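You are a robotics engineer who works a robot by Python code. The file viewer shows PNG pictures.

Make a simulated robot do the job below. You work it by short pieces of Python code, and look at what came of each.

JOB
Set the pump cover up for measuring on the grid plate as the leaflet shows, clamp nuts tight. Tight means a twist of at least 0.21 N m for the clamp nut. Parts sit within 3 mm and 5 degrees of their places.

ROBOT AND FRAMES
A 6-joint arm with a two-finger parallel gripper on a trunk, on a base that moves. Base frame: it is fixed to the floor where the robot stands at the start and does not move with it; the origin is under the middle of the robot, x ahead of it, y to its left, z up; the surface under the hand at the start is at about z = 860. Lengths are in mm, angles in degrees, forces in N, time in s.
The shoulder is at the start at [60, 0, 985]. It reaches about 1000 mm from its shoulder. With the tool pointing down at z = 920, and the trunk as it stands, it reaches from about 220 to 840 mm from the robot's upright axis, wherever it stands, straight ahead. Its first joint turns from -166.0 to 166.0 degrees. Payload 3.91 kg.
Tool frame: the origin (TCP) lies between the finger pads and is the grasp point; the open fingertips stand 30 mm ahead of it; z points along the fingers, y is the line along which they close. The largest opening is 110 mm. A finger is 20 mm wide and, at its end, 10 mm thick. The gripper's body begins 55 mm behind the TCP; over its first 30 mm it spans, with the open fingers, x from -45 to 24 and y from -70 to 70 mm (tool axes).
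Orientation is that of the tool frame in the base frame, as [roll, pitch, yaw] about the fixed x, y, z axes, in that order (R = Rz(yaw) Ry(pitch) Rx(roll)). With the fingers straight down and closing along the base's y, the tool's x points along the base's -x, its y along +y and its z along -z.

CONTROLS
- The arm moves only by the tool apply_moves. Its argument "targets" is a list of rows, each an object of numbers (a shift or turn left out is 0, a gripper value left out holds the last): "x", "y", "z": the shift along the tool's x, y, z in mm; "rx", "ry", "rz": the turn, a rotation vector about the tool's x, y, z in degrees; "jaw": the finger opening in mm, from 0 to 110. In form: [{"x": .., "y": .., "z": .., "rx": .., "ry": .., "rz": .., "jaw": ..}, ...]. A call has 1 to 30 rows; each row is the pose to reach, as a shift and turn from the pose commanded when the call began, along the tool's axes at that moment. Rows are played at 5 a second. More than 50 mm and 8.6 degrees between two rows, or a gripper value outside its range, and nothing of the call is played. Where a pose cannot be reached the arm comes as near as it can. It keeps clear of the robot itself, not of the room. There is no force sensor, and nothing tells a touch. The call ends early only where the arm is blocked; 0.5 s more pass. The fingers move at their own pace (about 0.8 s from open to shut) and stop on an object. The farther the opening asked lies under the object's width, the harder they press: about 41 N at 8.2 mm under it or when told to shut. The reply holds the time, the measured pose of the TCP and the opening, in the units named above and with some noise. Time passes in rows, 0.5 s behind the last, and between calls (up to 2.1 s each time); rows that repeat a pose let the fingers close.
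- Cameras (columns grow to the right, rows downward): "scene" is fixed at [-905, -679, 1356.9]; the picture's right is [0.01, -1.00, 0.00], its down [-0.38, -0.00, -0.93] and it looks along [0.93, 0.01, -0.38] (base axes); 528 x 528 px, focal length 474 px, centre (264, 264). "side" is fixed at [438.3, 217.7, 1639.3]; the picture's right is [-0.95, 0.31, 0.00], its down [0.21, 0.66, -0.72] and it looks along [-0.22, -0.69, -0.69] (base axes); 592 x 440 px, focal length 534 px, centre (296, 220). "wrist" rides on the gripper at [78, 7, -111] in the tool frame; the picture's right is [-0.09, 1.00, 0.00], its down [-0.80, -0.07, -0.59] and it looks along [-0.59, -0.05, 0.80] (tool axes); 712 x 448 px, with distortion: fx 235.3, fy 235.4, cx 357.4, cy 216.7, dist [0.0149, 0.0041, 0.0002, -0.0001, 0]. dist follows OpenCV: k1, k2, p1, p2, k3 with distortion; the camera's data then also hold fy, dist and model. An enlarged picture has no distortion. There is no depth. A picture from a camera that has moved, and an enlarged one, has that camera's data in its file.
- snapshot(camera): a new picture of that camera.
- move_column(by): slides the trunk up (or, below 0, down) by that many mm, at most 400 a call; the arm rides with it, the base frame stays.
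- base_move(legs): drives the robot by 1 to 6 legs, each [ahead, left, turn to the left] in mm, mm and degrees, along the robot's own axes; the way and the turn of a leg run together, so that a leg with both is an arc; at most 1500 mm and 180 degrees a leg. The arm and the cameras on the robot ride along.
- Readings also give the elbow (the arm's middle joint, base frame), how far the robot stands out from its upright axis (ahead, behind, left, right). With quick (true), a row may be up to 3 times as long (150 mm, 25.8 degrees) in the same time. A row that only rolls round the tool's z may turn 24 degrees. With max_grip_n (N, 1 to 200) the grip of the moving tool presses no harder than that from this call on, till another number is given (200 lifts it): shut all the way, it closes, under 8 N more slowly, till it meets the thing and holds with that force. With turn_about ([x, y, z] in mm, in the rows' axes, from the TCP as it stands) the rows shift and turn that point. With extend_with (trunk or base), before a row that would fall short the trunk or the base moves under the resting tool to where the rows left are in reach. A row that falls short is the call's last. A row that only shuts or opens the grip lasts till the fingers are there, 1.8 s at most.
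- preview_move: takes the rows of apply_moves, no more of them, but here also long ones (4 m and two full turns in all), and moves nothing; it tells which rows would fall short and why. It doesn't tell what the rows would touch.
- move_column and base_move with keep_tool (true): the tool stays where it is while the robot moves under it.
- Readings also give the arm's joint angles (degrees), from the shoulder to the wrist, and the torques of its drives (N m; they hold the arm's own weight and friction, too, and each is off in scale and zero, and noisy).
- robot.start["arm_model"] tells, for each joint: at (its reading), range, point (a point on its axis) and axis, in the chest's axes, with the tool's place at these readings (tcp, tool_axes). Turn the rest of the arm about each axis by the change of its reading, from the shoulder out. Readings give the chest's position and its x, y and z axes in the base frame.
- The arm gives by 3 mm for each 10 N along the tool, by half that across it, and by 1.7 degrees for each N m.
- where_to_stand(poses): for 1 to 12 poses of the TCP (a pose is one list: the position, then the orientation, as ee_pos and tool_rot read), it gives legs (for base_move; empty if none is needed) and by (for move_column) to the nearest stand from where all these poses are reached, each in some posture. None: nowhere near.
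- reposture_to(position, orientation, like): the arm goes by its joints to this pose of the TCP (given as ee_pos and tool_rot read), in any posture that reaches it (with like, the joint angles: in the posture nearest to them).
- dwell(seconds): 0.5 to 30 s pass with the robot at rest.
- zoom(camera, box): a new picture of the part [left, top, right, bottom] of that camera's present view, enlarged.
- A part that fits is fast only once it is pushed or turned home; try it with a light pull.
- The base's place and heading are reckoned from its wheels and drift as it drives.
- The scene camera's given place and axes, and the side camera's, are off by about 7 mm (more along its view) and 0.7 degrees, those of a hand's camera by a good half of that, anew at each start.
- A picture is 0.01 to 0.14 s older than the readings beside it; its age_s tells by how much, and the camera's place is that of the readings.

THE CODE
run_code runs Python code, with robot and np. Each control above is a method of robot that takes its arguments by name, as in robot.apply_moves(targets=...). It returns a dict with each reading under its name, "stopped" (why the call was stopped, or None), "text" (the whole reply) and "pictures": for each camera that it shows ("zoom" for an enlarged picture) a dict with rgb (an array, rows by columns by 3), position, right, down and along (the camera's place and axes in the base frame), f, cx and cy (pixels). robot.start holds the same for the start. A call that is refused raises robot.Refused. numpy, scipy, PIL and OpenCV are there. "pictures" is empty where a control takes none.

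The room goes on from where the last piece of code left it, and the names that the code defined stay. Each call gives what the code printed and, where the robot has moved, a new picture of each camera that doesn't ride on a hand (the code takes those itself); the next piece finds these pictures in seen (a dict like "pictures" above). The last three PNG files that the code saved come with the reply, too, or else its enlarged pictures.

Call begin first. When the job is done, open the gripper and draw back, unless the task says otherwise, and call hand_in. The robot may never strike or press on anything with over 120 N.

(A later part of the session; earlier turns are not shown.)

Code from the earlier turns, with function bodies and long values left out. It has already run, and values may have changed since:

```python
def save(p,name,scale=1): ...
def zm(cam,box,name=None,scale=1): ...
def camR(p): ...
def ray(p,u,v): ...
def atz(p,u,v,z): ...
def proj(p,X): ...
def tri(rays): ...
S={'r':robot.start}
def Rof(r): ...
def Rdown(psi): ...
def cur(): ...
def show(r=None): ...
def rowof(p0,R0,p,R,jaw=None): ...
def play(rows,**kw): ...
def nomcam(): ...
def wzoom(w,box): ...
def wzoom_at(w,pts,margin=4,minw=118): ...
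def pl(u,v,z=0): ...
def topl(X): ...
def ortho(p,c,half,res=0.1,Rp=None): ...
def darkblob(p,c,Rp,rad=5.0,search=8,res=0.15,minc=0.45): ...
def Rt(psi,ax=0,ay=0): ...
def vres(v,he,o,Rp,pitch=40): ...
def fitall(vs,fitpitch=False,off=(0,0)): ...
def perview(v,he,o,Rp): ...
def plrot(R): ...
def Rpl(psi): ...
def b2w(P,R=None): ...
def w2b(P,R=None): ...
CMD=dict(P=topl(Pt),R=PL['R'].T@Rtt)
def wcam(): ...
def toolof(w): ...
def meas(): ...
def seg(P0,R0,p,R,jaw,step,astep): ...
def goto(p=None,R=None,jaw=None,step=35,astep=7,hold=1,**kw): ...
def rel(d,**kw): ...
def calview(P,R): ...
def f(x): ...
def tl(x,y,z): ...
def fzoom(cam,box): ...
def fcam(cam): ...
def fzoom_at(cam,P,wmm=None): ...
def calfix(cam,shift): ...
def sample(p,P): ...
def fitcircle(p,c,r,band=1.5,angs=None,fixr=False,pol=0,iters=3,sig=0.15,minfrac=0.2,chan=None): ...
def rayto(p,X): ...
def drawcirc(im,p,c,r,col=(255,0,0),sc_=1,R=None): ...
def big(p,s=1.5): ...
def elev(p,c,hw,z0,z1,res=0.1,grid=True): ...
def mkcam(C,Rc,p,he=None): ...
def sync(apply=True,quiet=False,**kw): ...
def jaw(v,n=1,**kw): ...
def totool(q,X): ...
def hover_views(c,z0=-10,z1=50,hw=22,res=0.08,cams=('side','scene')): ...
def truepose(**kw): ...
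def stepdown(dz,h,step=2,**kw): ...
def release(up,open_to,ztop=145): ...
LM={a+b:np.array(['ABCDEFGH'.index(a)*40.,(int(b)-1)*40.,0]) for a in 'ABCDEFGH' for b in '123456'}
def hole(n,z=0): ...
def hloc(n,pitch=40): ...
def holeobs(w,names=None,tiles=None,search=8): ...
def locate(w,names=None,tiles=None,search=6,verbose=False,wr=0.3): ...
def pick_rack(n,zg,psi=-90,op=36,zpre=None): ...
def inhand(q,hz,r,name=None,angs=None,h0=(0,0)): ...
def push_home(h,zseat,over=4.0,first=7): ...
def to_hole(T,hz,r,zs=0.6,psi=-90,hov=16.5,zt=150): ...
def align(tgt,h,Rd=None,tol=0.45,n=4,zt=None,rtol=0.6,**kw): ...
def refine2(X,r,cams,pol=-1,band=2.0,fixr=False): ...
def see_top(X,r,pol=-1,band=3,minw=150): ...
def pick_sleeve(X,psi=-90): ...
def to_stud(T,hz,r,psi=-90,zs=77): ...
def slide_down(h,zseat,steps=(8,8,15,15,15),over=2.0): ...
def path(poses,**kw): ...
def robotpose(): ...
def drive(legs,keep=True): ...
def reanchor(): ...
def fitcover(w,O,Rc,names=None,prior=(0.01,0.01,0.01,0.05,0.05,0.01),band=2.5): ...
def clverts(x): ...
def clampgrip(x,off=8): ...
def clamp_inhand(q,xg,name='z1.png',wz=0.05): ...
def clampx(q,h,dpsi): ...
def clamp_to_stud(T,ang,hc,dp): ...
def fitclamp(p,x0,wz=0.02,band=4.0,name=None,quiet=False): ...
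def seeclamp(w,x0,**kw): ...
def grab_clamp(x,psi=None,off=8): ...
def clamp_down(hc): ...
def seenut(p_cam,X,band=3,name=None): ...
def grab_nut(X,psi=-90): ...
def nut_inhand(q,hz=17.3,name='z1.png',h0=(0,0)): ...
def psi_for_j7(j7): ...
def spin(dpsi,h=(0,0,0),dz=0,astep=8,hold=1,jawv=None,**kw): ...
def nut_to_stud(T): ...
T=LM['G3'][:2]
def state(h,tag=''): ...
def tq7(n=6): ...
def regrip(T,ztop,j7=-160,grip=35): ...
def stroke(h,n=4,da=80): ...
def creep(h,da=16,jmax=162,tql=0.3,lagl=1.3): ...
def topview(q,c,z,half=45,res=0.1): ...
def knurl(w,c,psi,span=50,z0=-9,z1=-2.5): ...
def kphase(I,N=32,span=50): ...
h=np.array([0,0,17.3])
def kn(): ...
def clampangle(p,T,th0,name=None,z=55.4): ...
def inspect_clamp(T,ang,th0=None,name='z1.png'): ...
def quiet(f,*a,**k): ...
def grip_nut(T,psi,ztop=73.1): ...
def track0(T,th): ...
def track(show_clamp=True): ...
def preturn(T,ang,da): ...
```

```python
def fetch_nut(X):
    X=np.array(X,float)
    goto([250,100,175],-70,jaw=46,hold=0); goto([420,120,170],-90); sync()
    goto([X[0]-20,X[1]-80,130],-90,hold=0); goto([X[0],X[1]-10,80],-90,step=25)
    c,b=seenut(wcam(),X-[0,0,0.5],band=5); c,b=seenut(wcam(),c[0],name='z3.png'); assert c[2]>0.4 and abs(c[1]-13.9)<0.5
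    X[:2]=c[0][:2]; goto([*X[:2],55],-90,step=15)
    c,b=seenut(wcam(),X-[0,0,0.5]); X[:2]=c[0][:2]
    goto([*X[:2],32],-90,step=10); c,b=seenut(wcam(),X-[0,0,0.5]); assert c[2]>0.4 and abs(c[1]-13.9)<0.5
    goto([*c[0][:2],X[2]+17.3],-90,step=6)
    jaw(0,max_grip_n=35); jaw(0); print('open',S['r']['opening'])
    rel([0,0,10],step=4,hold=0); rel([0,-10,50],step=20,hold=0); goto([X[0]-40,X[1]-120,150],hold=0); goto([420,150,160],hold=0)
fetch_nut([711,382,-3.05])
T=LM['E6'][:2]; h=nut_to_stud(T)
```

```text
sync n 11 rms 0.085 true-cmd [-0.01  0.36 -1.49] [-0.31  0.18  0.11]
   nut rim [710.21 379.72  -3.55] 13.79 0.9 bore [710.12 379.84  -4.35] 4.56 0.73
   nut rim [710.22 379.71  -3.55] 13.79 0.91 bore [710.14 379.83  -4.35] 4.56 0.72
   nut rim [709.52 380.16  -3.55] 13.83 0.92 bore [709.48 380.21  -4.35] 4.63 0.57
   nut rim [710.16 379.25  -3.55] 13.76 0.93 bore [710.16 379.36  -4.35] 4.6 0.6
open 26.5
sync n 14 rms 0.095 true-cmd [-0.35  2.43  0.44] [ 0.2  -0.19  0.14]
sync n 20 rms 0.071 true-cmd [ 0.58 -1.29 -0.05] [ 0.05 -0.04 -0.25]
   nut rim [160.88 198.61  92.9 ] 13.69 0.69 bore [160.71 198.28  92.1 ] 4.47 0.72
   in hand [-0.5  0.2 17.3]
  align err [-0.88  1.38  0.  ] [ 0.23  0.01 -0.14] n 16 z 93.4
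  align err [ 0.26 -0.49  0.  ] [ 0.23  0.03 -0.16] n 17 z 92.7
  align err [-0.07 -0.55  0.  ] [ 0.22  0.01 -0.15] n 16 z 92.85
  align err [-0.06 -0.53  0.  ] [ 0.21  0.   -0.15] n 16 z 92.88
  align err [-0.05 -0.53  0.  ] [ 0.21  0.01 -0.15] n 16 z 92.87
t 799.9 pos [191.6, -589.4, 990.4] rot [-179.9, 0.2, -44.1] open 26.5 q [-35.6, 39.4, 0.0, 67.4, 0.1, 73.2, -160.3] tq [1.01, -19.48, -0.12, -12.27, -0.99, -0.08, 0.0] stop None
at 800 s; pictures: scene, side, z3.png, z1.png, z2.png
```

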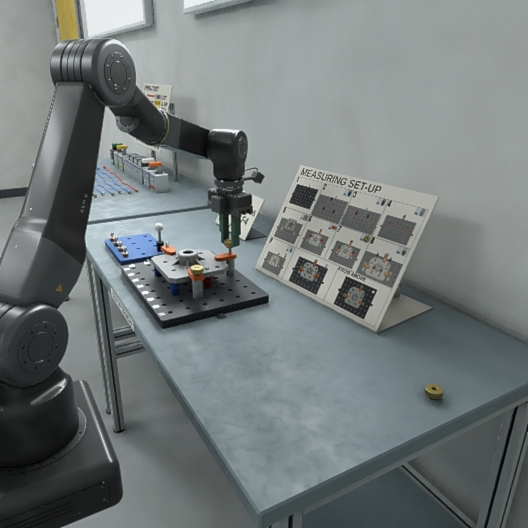

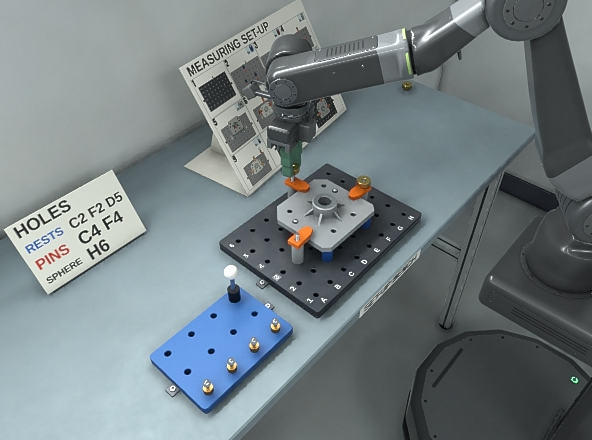

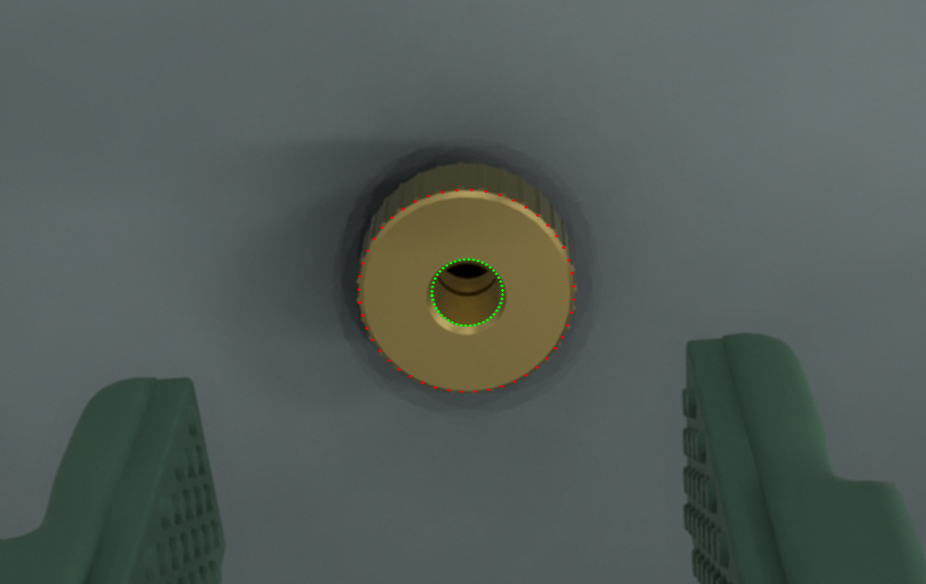

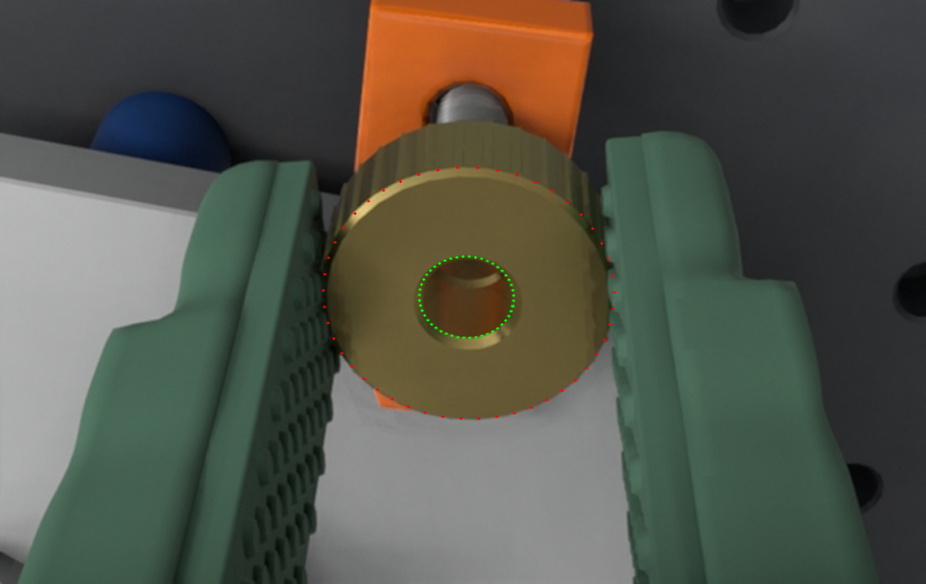

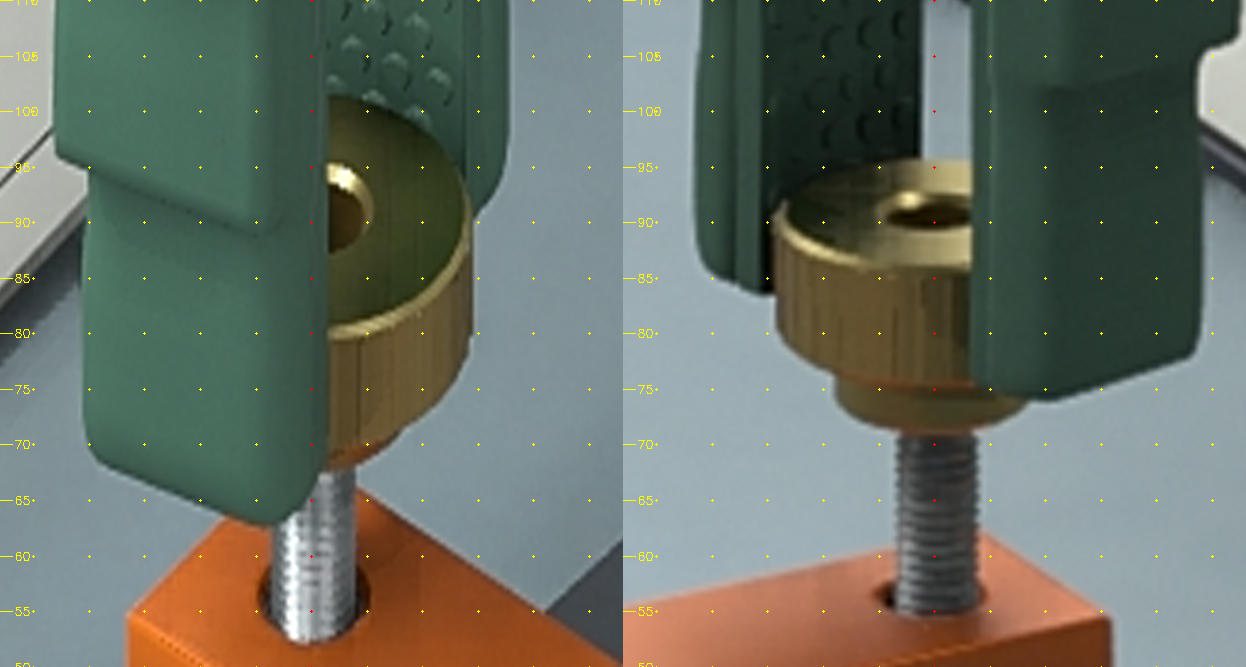

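```python
def seat_nut(h):
    for i in range(12):
        q,d=stepdown(3 if i<3 else 2,h,step=1.5)
        if d[2]>1.5: break
    P,R=toolof(q); return (P+R@h)[2],d[2]
q,P,R=truepose(); h=nut_inhand(q,hz=19.3,h0=(-1.6,0)); h[2]=19.3
z0,dz=seat_nut(h); print(z0,dz)
assert abs(z0-78.1)<1.0
rel([0,0,dz-2.0],hold=0)
for i in range(4):
    spin(-80,h,dz=0); q,X,d,lag=state(h)
save(np.hstack(hover_views(T,45,100,hw=28,res=0.09)),'z2.png')
```

```text
nut rim [160.24 199.34  90.37] 13.89 0.61 bore [160.11 198.96  89.57] 4.46 0.77
   in hand [-1.7   0.06 19.3 ]
  down: held pt [160.   198.86  88.03] true-cmd [-0.22 -0.04  0.08] tq -21.72 -12.31 n 17
  down: held pt [159.85 199.43  85.19] true-cmd [-0.38  0.53  0.24] tq -21.63 -12.75 n 17
  down: held pt [159.95 199.16  82.73] true-cmd [-0.28  0.23  0.78] tq -19.77 -12.86 n 18
  down: held pt [160.1  199.04  81.1 ] true-cmd [-0.11  0.06  1.16] tq -20.23 -11.44 n 17
  down: held pt [160.32 199.23  78.79] true-cmd [0.09 0.26 0.85] tq -20.41 -10.96 n 15
  down: held pt [160.4  199.52  78.25] true-cmd [0.18 0.56 2.31] tq -17.34 -10.58 n 16
78.24898096839482 2.308179305650924
 j7 -80.3 nut [159.86 199.78  77.97] true-cmd [-0.35  0.82  1.72] lag 0.90 tq7 -0.07 n 7 open 26.5
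 j7 -0.1 nut [159.98 200.44  77.52] true-cmd [-0.19  1.47  1.26] lag 0.78 tq7 -0.04 n 12 open 26.5
 j7 80.1 nut [160.48 200.22  77.4 ] true-cmd [0.24 1.18 1.13] lag 0.37 tq7 0.1 n 6 open 26.5
 j7 160.1 nut [160.69 199.65  77.11] true-cmd [0.45 0.62 0.86] lag 0.38 tq7 -0.06 n 9 open 26.5
at 814 s; pictures: scene, side, z1.png, z2.png
```

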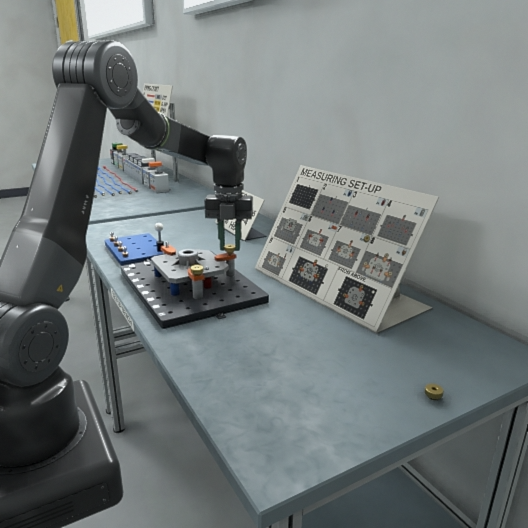

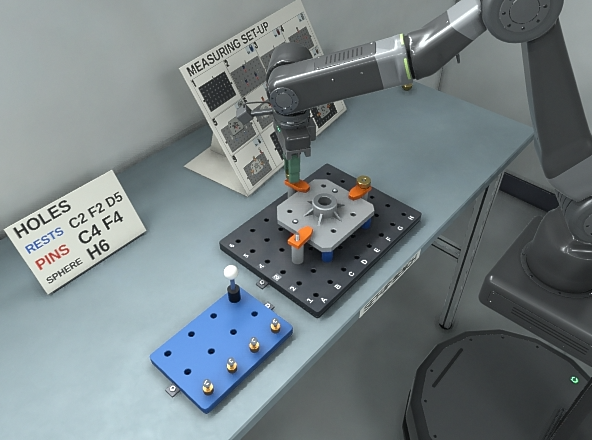

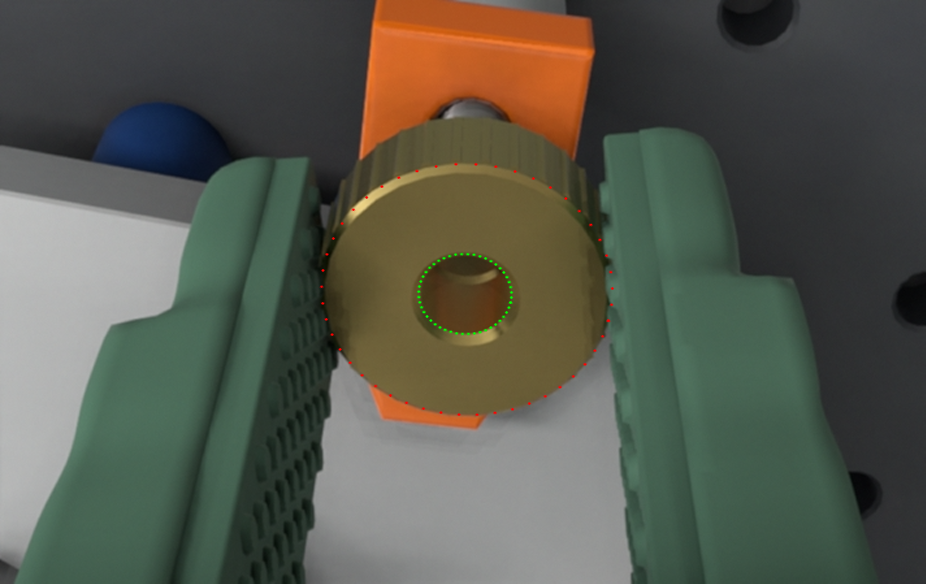

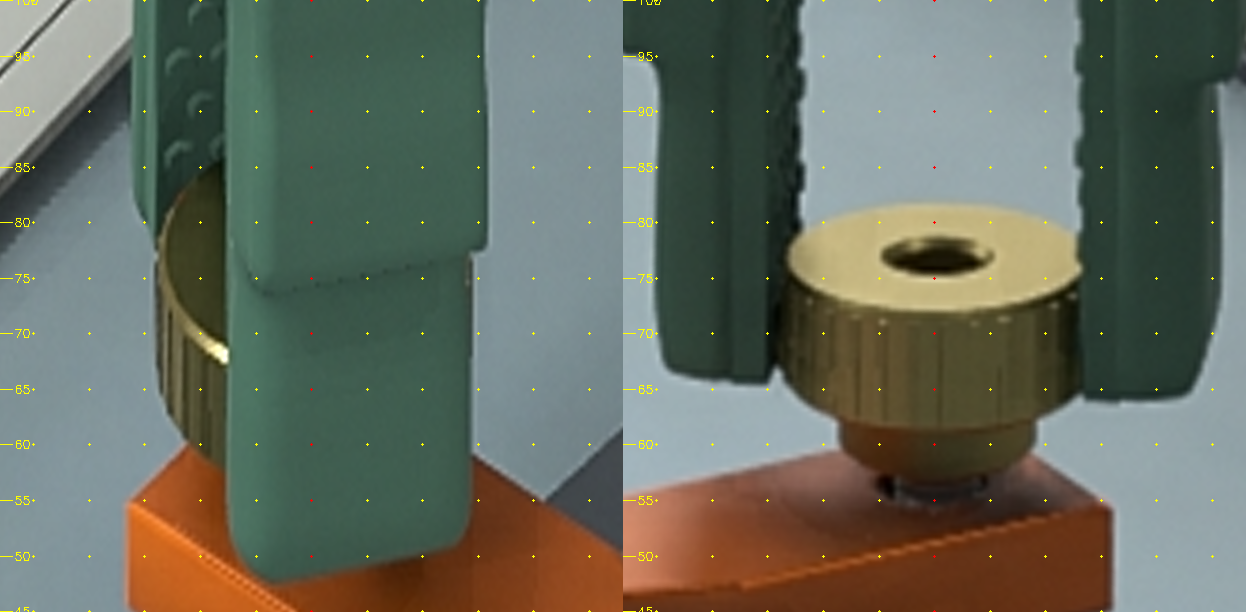

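```python
def regrip(T,ztop,j7=-160,grip=200):
    q,P,R=truepose(); goto([CMD['P'][0],CMD['P'][1],P[2]],hold=0); jaw(38); jaw(38)
    goto([*T,ztop+17.3],hold=0)
    spin(S['r']['joint angles'][6]-j7,(0,0,0),astep=20,hold=1)
    psi=plrot(CMD['R'])[0]
    q=quiet(align,T,(0,0,17.3),Rdown(psi),tol=0.5,n=2,zt=ztop,rtol=2.0)
    jaw(0,max_grip_n=grip); jaw(0)
    return np.array([0,0,17.3])
def nut_top(T,zg,cam='scene'):
    """height of the nut's top from a fixed camera, by the rim of its bore"""
    z=fzoom_at(cam,[*T,zg]); return z
zt=77.0
for k in range(3):
    h=regrip(T,zt); rel([0,0,-0.3],hold=0); X=stroke(h,n=2,da=160); zt-=1.11
save(np.hstack(hover_views(T,45,100,hw=28,res=0.09)),'z2.png')
x=clampangle(fzoom_at('side',[*T,55]),T,-86.5,name='z1.png')
```

```text
j7 0.0 nut [160.32 200.09  76.41] true-cmd [ 0.15 -0.34  0.28] lag 0.11 tq7 -0.15 n 12 open 26.6
 j7 160.0 nut [160.35 199.8   76.12] true-cmd [ 0.19 -0.67  0.54] lag -0.00 tq7 -0.03 n 8 open 26.6
 j7 -0.2 nut [159.85 200.73  75.01] true-cmd [ 0.04  0.82 -0.53] lag 0.51 tq7 -0.07 n 12 open 26.5
 j7 160.0 nut [161.01 199.32  74.72] true-cmd [ 1.15 -0.57 -0.27] lag 0.56 tq7 -0.11 n 8 open 26.5
 j7 0.3 nut [160.45 199.81  73.61] true-cmd [ 0.8  -0.38  0.32] lag 1.17 tq7 -0.18 n 10 open 26.5
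 j7 160.5 nut [160.06 200.07  73.21] true-cmd [ 0.4  -0.22  0.48] lag 0.70 tq7 -0.05 n 8 open 26.5
   clamp at [161.33 200.99] angle -87.24 n 119 inl 0.83
at 861 s; pictures: scene, side, z2.png, z1.png
```

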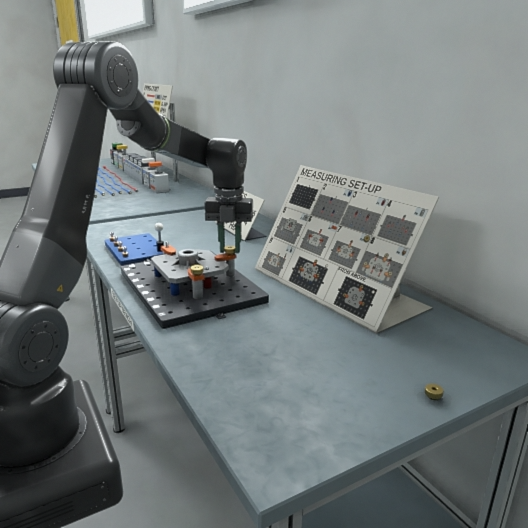

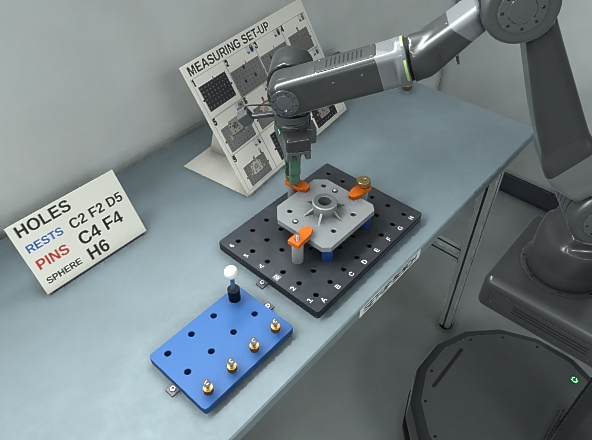

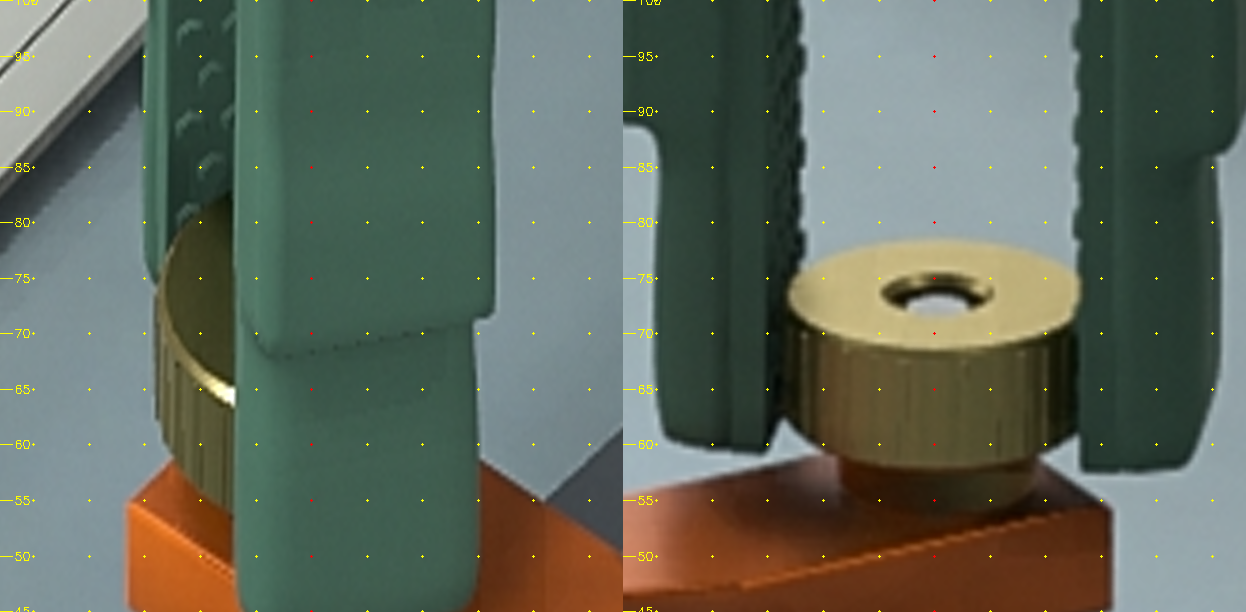

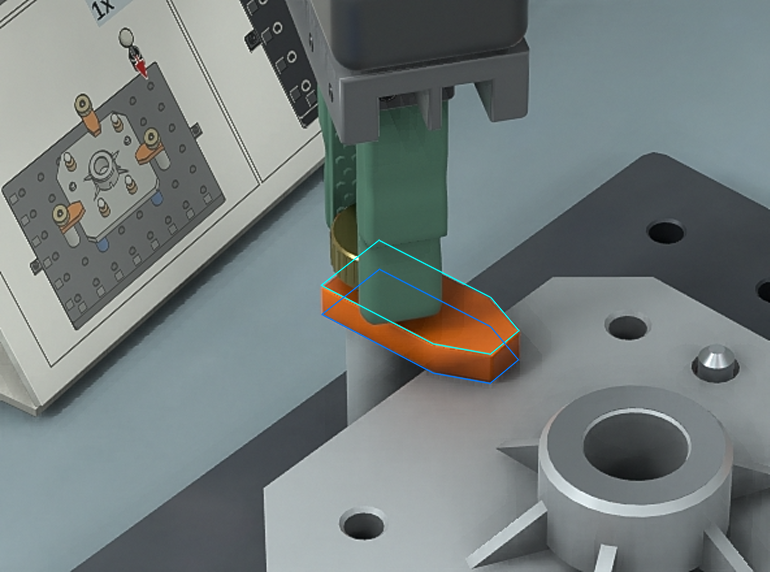

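```python
def finish_nut(T,th,j7=-160):
    h=regrip(T,73.7,j7=j7); t0=tq7(8); print('tq0',t0)
    spin(-195,h,dz=-0.5,astep=8,hold=0); t=S['r']['joint torques'][6]; print('195: tq',t); tot=195
    while t-t0<0.33 and tot<280:
        spin(-24,h,astep=8,hold=0); tot+=24; t=S['r']['joint torques'][6]; print(tot,'tq',t)
    track0(T,th); res=[]
    for i in range(4):
        spin(-3,h,hold=0); res.append(track())
    res=np.array(res); print('mean net torque %.2f, nut turned %.1f of 12'%(res[:,0].mean()-t0,-res[:,1].sum()))
    jaw(40); jaw(40); rel([0,0,30],step=10,hold=0)
finish_nut(T,-88)
x=inspect_clamp(T,-90,-90)
```

```text
tq0 -0.008749999999999997
195: tq 0.11
219 tq 0.16
243 tq 0.17
267 tq 0.29
291 tq 0.29
psi 173.5 nut 0.1 slip 1.9 tq 0.29 clamp -90.2 open 26.9 z 72.88
psi 169.6 nut -1.5 slip 2.4 tq 0.35 clamp -90.7 open 26.9 z 72.85
psi 166.5 nut -1.4 slip 3.2 tq 0.35 clamp -90.9 open 26.9 z 72.57
psi 163.3 nut -1.6 slip 3.0 tq 0.17 clamp -91.0 open 26.8 z 72.70
mean net torque 0.30, nut turned 1.6 of 12
sync n 13 rms 0.097 true-cmd [ 0.24  0.42 -0.28] [ 0.17  0.12 -0.04]
   clamp at [159.58 200.42] angle -90.97 n 98 inl 0.89
at 889 s; pictures: scene, side, z1.png
```

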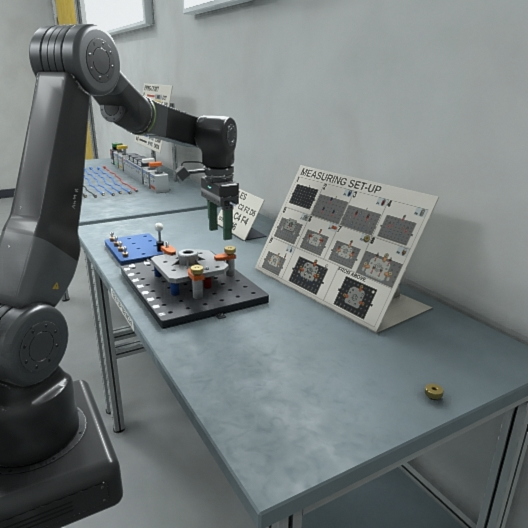

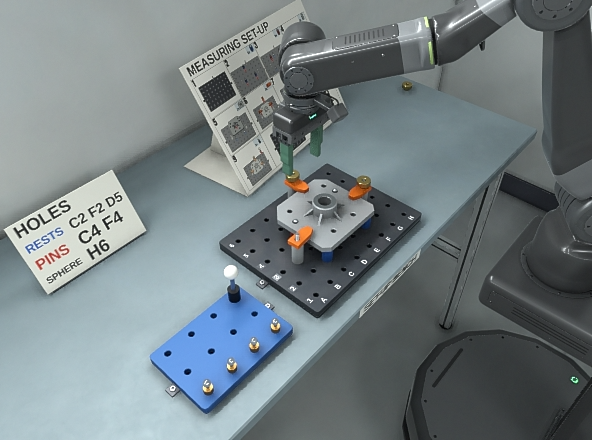

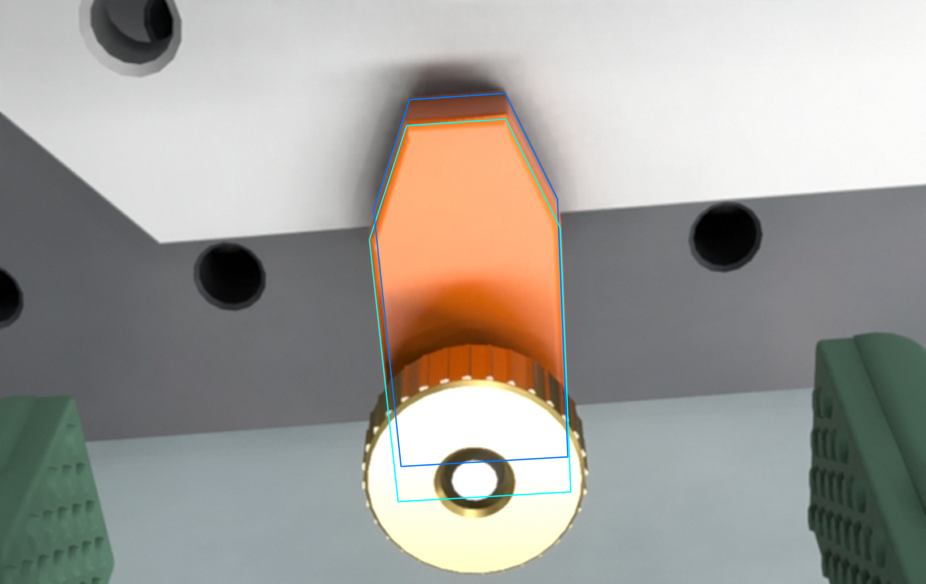

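```python
fetch_nut([734.5,289,-3.05])
T=LM['B3'][:2]; h=nut_to_stud(T)
```

```text
sync n 11 rms 0.076 true-cmd [-0.58 -0.7   0.2 ] [-0.21  0.06 -0.  ]
   nut rim [734.76 288.45  -3.55] 14.01 0.91 bore [734.67 288.58  -4.35] 4.62 0.73
   nut rim [734.75 288.45  -3.55] 14.01 0.91 bore [734.68 288.57  -4.35] 4.62 0.74
   nut rim [734.11 287.03  -3.55] 13.93 0.92 bore [734.15 287.41  -4.35] 4.36 0.66
   nut rim [734.95 288.04  -3.55] 13.93 0.93 bore [734.92 288.17  -4.35] 4.62 0.63
open 26.8
sync n 19 rms 0.107 true-cmd [-0.08 -0.19 -0.34] [ 0.24  0.04 -0.04]
sync n 16 rms 0.067 true-cmd [-0.08 -0.04 -0.04] [-0.11 -0.29  0.16]
   nut rim [40.17 81.12 92.64] 13.95 0.71 bore [40.45 80.8  91.84] 4.38 0.87
   in hand [ 0.09 -0.1  17.3 ]
  align err [-0.17 -1.12  0.  ] [ 0.17 -0.34 -0.17] n 15 z 93.13
  align err [-0.03  0.64  0.  ] [ 0.17 -0.34 -0.15] n 15 z 93.03
  align err [0.07 0.91 0.  ] [ 0.13 -0.36 -0.16] n 14 z 93.03
  align err [-0.32 -0.22  0.  ] [ 0.18 -0.35 -0.17] n 15 z 93.08
t 920.5 pos [235.9, -426.7, 990.5] rot [-179.6, -0.2, -26.3] open 26.8 q [-53.1, 36.6, 0.0, 72.1, 0.4, 71.0, -160.6] tq [0.04, -17.99, -0.32, -12.32, -1.02, -0.36, -0.16] stop None
at 921 s; pictures: scene, side, z3.png, z1.png, z2.png
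```

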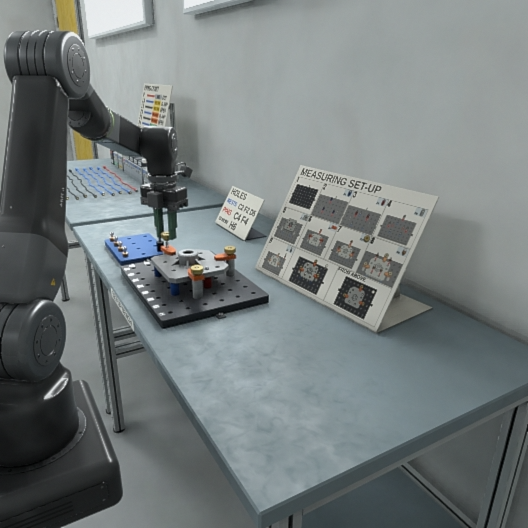

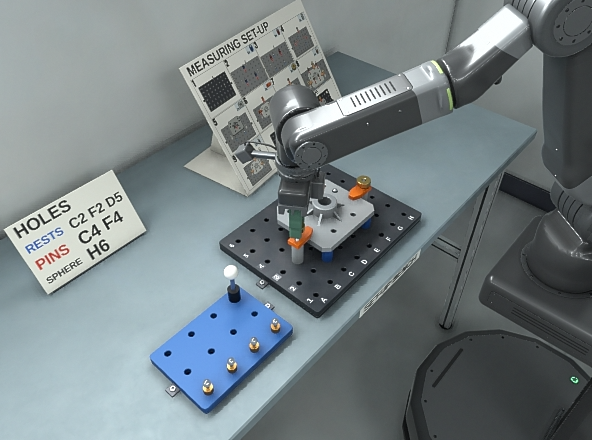

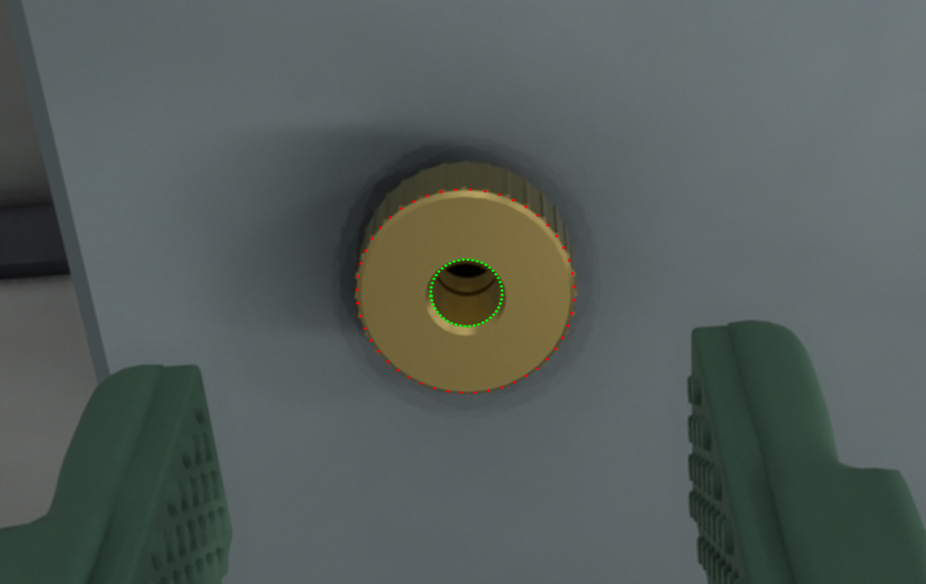

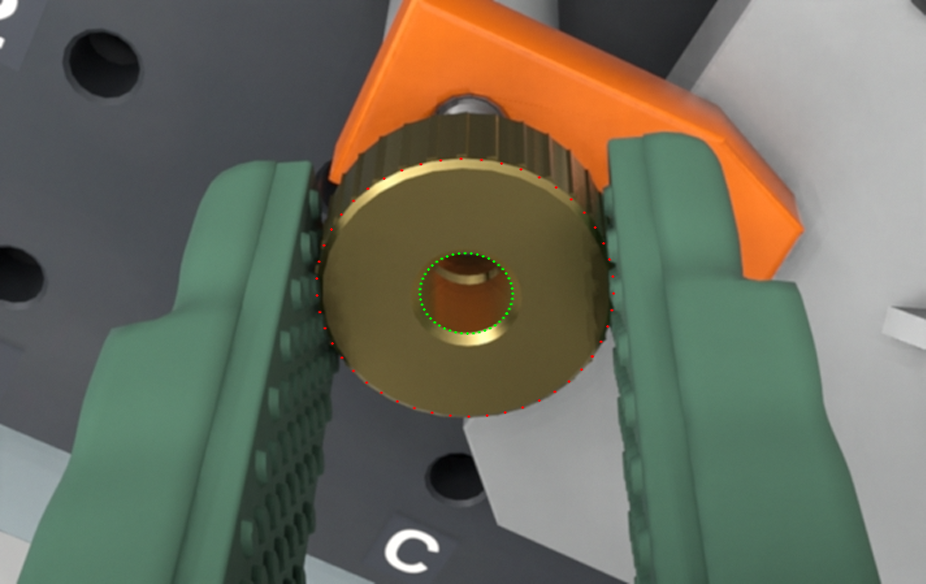

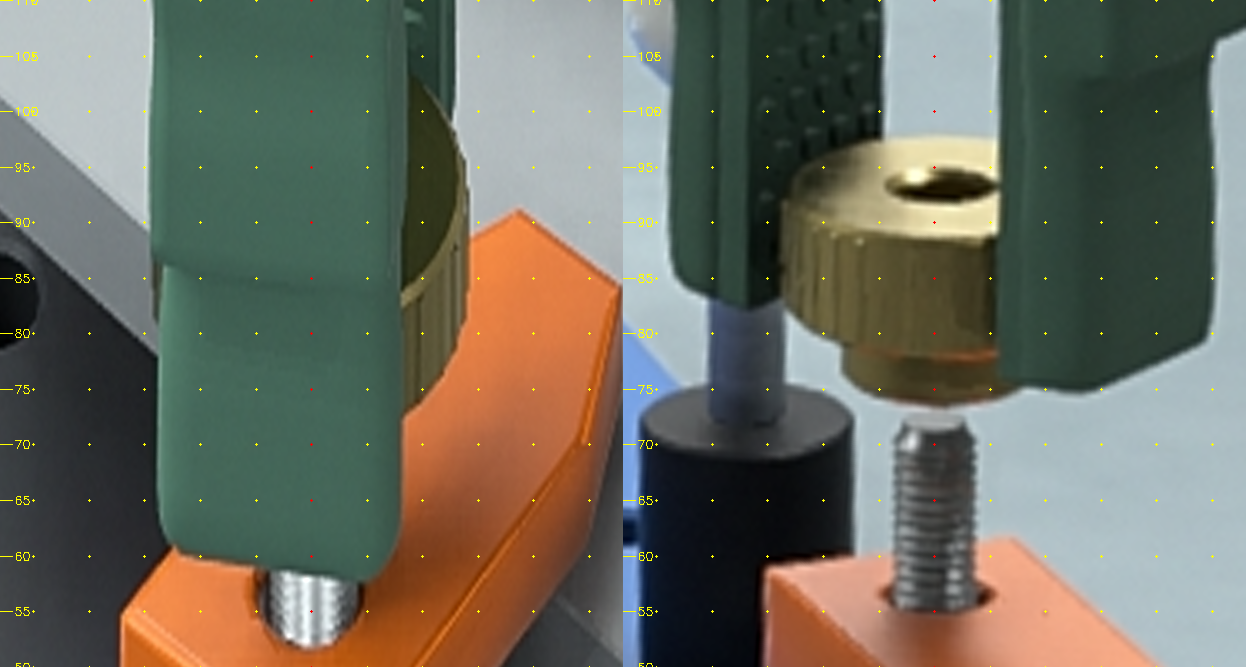

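```python
rel([-0.1,-0.3,0])
z0,dz=seat_nut(h); print(z0,dz)
assert abs(z0-78.1)<1.0
rel([0,0,dz-2.0],hold=0)
for i in range(4):
    spin(-80,h,dz=0); q,X,d,lag=state(h)
assert z0-X[2]>0.7
zt=77.0
for k in range(3):
    h=regrip(T,zt); rel([0,0,-0.3],hold=0); X=stroke(h,n=2,da=160); zt-=1.11
save(np.hstack(hover_views(T,45,100,hw=28,res=0.09)),'z2.png')
x=clampangle(fzoom_at('side',[*T,55]),T,4,name='z1.png')
```

```text
down: held pt [40.52 79.25 90.83] true-cmd [ 0.54 -0.5   0.76] tq -19.52 -11.82 n 14
  down: held pt [40.19 79.34 87.32] true-cmd [ 0.21 -0.41  0.25] tq -18.39 -12.96 n 13
  down: held pt [40.36 79.42 84.  ] true-cmd [ 0.37 -0.33 -0.07] tq -19.49 -11.99 n 13
  down: held pt [40.58 79.5  82.19] true-cmd [ 0.6  -0.26  0.12] tq -19.29 -12.91 n 13
  down: held pt [40.47 79.68 80.54] true-cmd [ 0.49 -0.08  0.47] tq -19.06 -11.6 n 13
  down: held pt [40.31 79.59 78.18] true-cmd [ 0.3  -0.18  0.11] tq -19.26 -12.67 n 12
  down: held pt [40.32 79.58 78.17] true-cmd [ 0.33 -0.19  2.1 ] tq -17.08 -11.04 n 12
78.16671738684917 2.0997182669157723
 j7 -80.3 nut [40.06 79.87 77.86] true-cmd [0.12 0.06 1.69] lag 0.06 tq7 0.01 n 7 open 26.8
 j7 0.1 nut [40.13 80.45 77.68] true-cmd [0.1  0.61 1.52] lag 0.43 tq7 -0.13 n 7 open 26.8
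 j7 79.9 nut [40.52 80.2  77.2 ] true-cmd [0.48 0.41 1.04] lag 0.44 tq7 -0.07 n 17 open 26.9
 j7 160.3 nut [40.46 79.74 76.92] true-cmd [ 0.4  -0.09  0.75] lag -0.03 tq7 -0.08 n 13 open 26.9
 j7 -0.1 nut [40.88 79.75 77.29] true-cmd [ 1.04 -0.37  1.  ] lag 0.45 tq7 -0.14 n 7 open 27.0
 j7 159.8 nut [39.51 80.13 76.6 ] true-cmd [-0.22 -0.02  0.87] lag 0.22 tq7 0.16 n 13 open 27.0
 j7 0.1 nut [40.67 79.93 75.19] true-cmd [ 0.83 -0.01  0.41] lag 0.91 tq7 -0.11 n 7 open 26.9
 j7 160.0 nut [39.82 80.08 74.59] true-cmd [0.05 0.1  0.36] lag 0.76 tq7 -0.09 n 13 open 26.9
 j7 0.3 nut [40.97 79.69 74.21] true-cmd [ 0.9  -0.51  0.39] lag 0.53 tq7 -0.16 n 7 open 27.1
 j7 160.2 nut [39.47 80.17 73.58] true-cmd [-0.48 -0.09  0.31] lag 0.14 tq7 -0.11 n 13 open 27.1
   clamp at [41.17 81.6 ] angle 4.28 n 71 inl 0.92
at 985 s; pictures: scene, side, z2.png, z1.png
```

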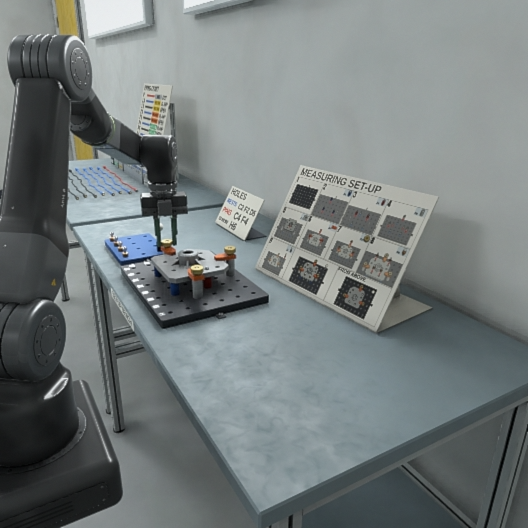

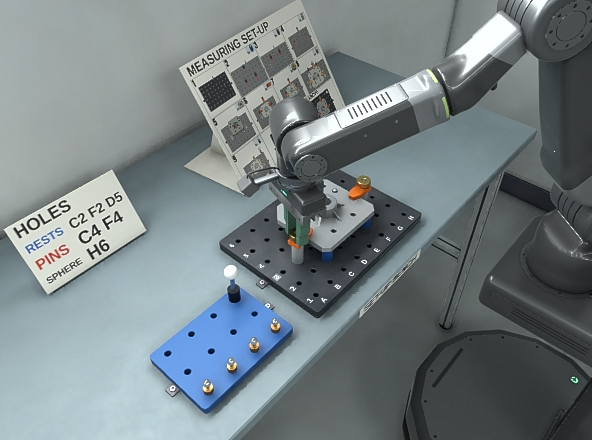

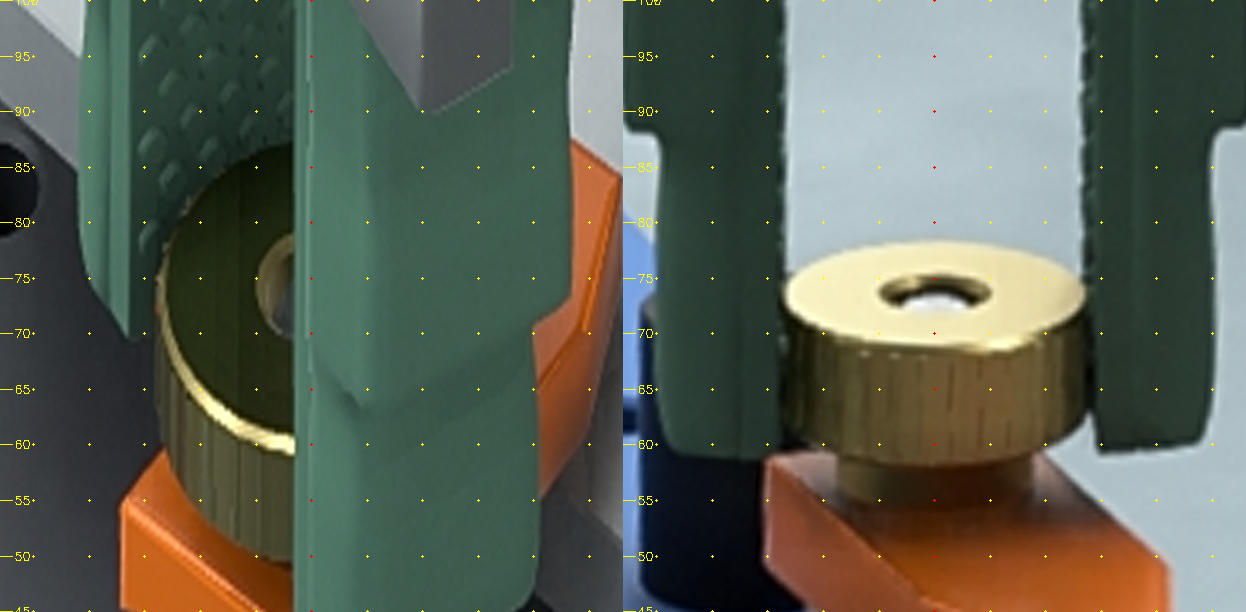

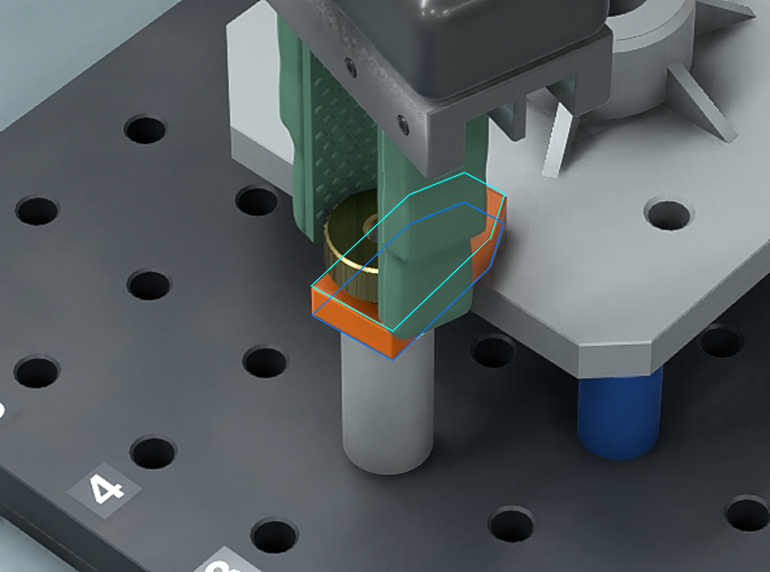

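```python
def finish_nut(T,th,j7=-160):
    h=regrip(T,73.7,j7=j7); t0=tq7(8); print('tq0',t0)
    spin(-255,h,dz=-0.6,astep=8.5,hold=0); t=S['r']['joint torques'][6]; print('255: tq',t); tot=255
    while t-t0<0.4 and tot<290:
        spin(-24,h,astep=8,hold=0); tot+=24; t=S['r']['joint torques'][6]; print(tot,'tq',t)
    track0(T,th); res=[]
    for i in range(4):
        spin(-3,h,hold=0); res.append(track(False))
    res=np.array(res); print('mean net torque %.2f, nut turned %.1f of 12'%(res[:,0].mean()-t0,-res[:,1].sum()))
    jaw(40); jaw(40); rel([0,0,30],step=10,hold=0)
finish_nut(T,2)
spin(120,astep=15)
x=inspect_clamp(T,0,1)
```

```text
tq0 -0.0075000000000000015
255: tq 0.26
279 tq 0.3
303 tq 0.34
psi 178.4 nut -0.6 slip 2.8 tq 0.36 clamp 2.0 open 26.9 z 73.31
psi 175.4 nut -1.0 slip 2.5 tq 0.17 clamp 2.0 open 26.9 z 73.33
psi 172.4 nut -1.4 slip 2.6 tq 0.25 clamp 2.0 open 26.5 z 73.32
psi 169.6 nut -1.8 slip 2.5 tq 0.25 clamp 2.0 open 26.5 z 73.33
mean net torque 0.27, nut turned 1.8 of 12
sync n 7 rms 0.030 true-cmd [-0.12  0.2   0.53] [-0.14 -0.08 -0.31]
   clamp at [39.05 80.35] angle 1.37 n 86 inl 0.92
at 1014 s; pictures: scene, side, z1.png
```

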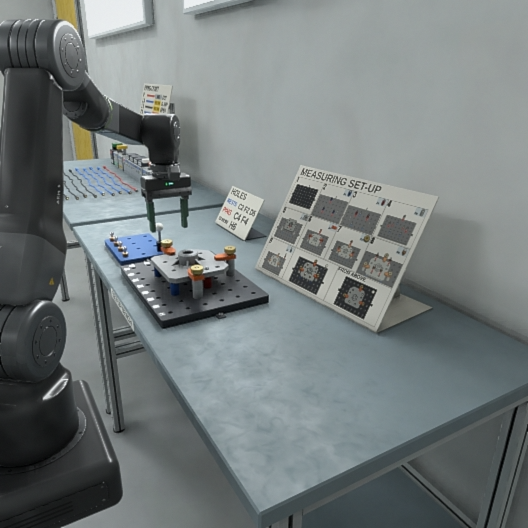

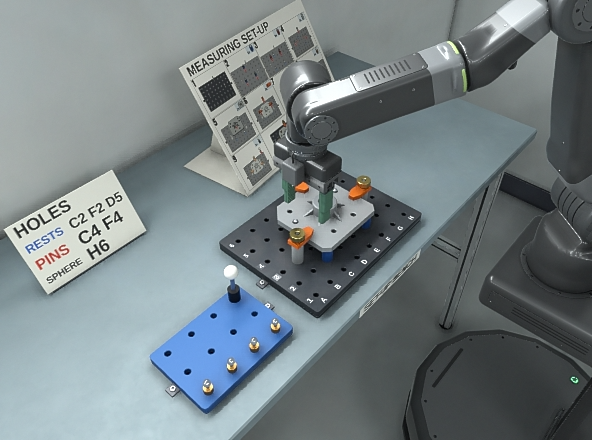

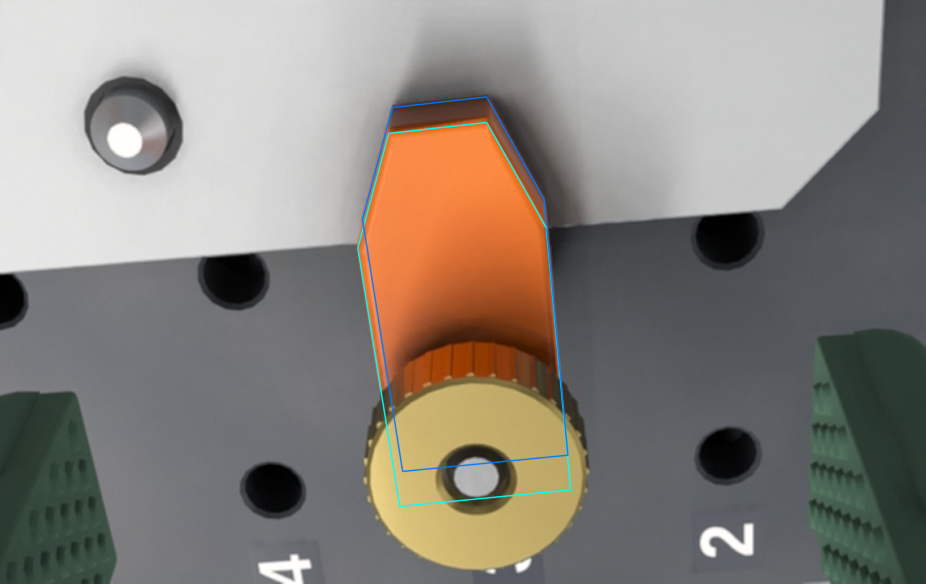

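```python
def snug(T,ang,brisk=45,steps=6):
    global h
    h=np.array([0,0,17.3]); grip_nut(T,ang+40,73.0); t0=tq7(6); print('tq0',t0,'open',S['r']['opening'])
    track0(T,ang)
    res=[]
    for i in range(steps):
        spin(-5,h,hold=0); res.append(track(False))
    if brisk: spin(-brisk,h,astep=15,hold=0); print('tq',S['r']['joint torques'][6])
    res=np.array(res); print('net torques',res[:,0]-t0,'nut turned %.1f'%(-res[:,1].sum()))
    jaw(40); jaw(40); rel([0,0,30],step=10,hold=0)
    return inspect_clamp(T,ang,ang)
snug(LM['B3'][:2],0,brisk=45)
goto([140,150,160],-60); snug(LM['E6'][:2],-90,brisk=0,steps=6)
```

```text
tq0 -0.05166666666666667 open 26.3
psi 35.4 nut -0.0 slip 4.3 tq 0.24 clamp 0.0 open 26.3 z 73.30
psi 30.9 nut -0.4 slip 4.1 tq 0.35 clamp 0.0 open 26.7 z 73.09
psi 25.9 nut -0.7 slip 4.8 tq 0.34 clamp 0.0 open 26.8 z 73.22
psi 20.8 nut -0.5 slip 5.2 tq 0.34 clamp 0.0 open 26.6 z 73.25
psi 15.5 nut -9.8 slip -3.9 tq 0.12 clamp 0.0 open 26.6 z 73.31
psi 10.4 nut -9.7 slip 5.2 tq 0.14 clamp 0.0 open 26.5 z 73.34
tq 0.28
net torques [0.29 0.4  0.39 0.39 0.17 0.19] nut turned 9.7
sync n 7 rms 0.041 true-cmd [-0.48 -0.15  0.71] [-0.05 -0.16  0.18]
   clamp at [39.04 80.45] angle 0.34 n 74 inl 0.93
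tq0 0.055 open 26.6
psi -54.2 nut -0.1 slip 3.9 tq 0.46 clamp -90.0 open 26.8 z 73.54
psi -59.9 nut -1.3 slip 4.5 tq 0.26 clamp -90.0 open 26.8 z 73.54
psi -64.5 nut -1.6 slip 4.3 tq 0.04 clamp -90.0 open 26.7 z 73.54
psi -69.5 nut -1.6 slip 5.1 tq 0.04 clamp -90.0 open 26.4 z 73.50
psi -75.0 nut -2.9 slip 4.2 tq 0.31 clamp -90.0 open 26.5 z 73.51
psi -79.1 nut -3.0 slip 4.0 tq 0.31 clamp -90.0 open 26.8 z 73.47
net torques [ 0.41  0.21 -0.01 -0.01  0.26  0.26] nut turned 3.0
sync n 13 rms 0.092 true-cmd [-0.99 -0.65  0.19] [ 0.03 -0.19 -0.08]
   clamp at [159.64 200.4 ] angle -92.06 n 97 inl 0.89
at 1045 s; pictures: scene, side, z1.png
```

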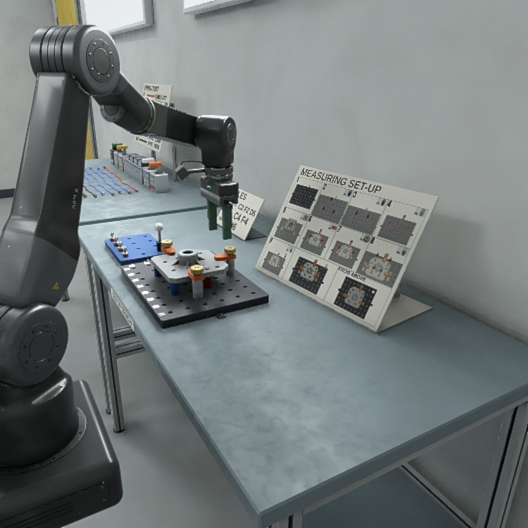

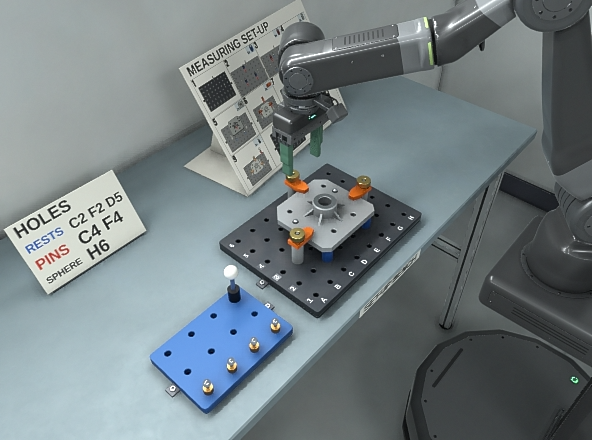

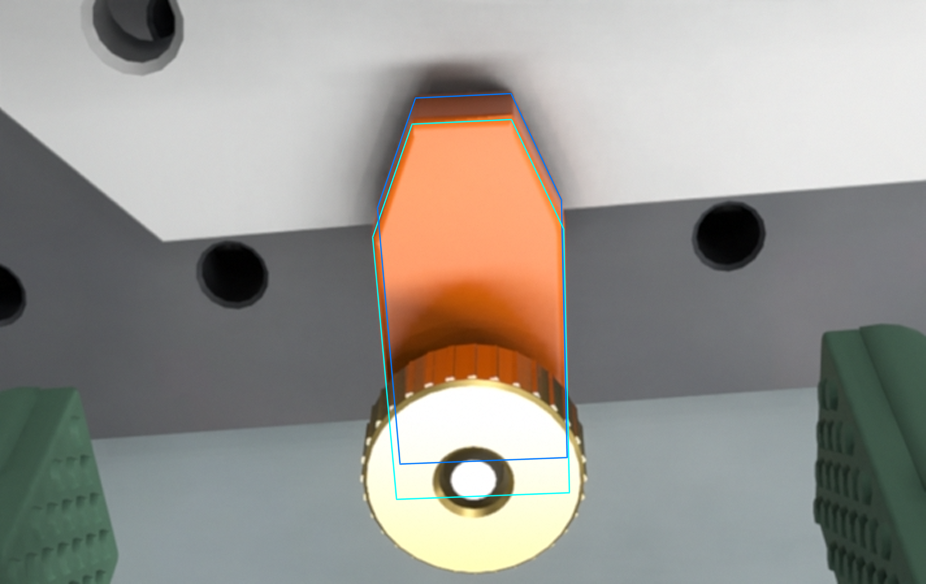

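```python
goto([200,120,160],-130); snug(LM['G3'][:2],-180,brisk=0,steps=5)
```

```text
tq0 0.04666666666666666 open 26.5
psi -144.1 nut -4.5 slip -0.1 tq 0.36 clamp -180.0 open 26.5 z 72.70
psi -149.1 nut -9.4 slip 0.1 tq 0.38 clamp -180.0 open 26.5 z 72.82
psi -154.5 nut -13.0 slip 1.7 tq 0.34 clamp -180.0 open 26.7 z 72.71
psi -159.9 nut -13.7 slip 4.7 tq 0.24 clamp -180.0 open 26.8 z 72.59
psi -164.3 nut -14.0 slip 4.1 tq 0.15 clamp -180.0 open 26.8 z 72.57
net torques [0.31 0.33 0.29 0.19 0.1 ] nut turned 14.0
sync n 8 rms 0.052 true-cmd [-1.04 -1.57 -0.8 ] [ 0.26 -0.64 -0.22]
   clamp at [241.22  79.6 ] angle -181.40 n 99 inl 0.68
at 1062 s; pictures: scene, side, z1.png
```

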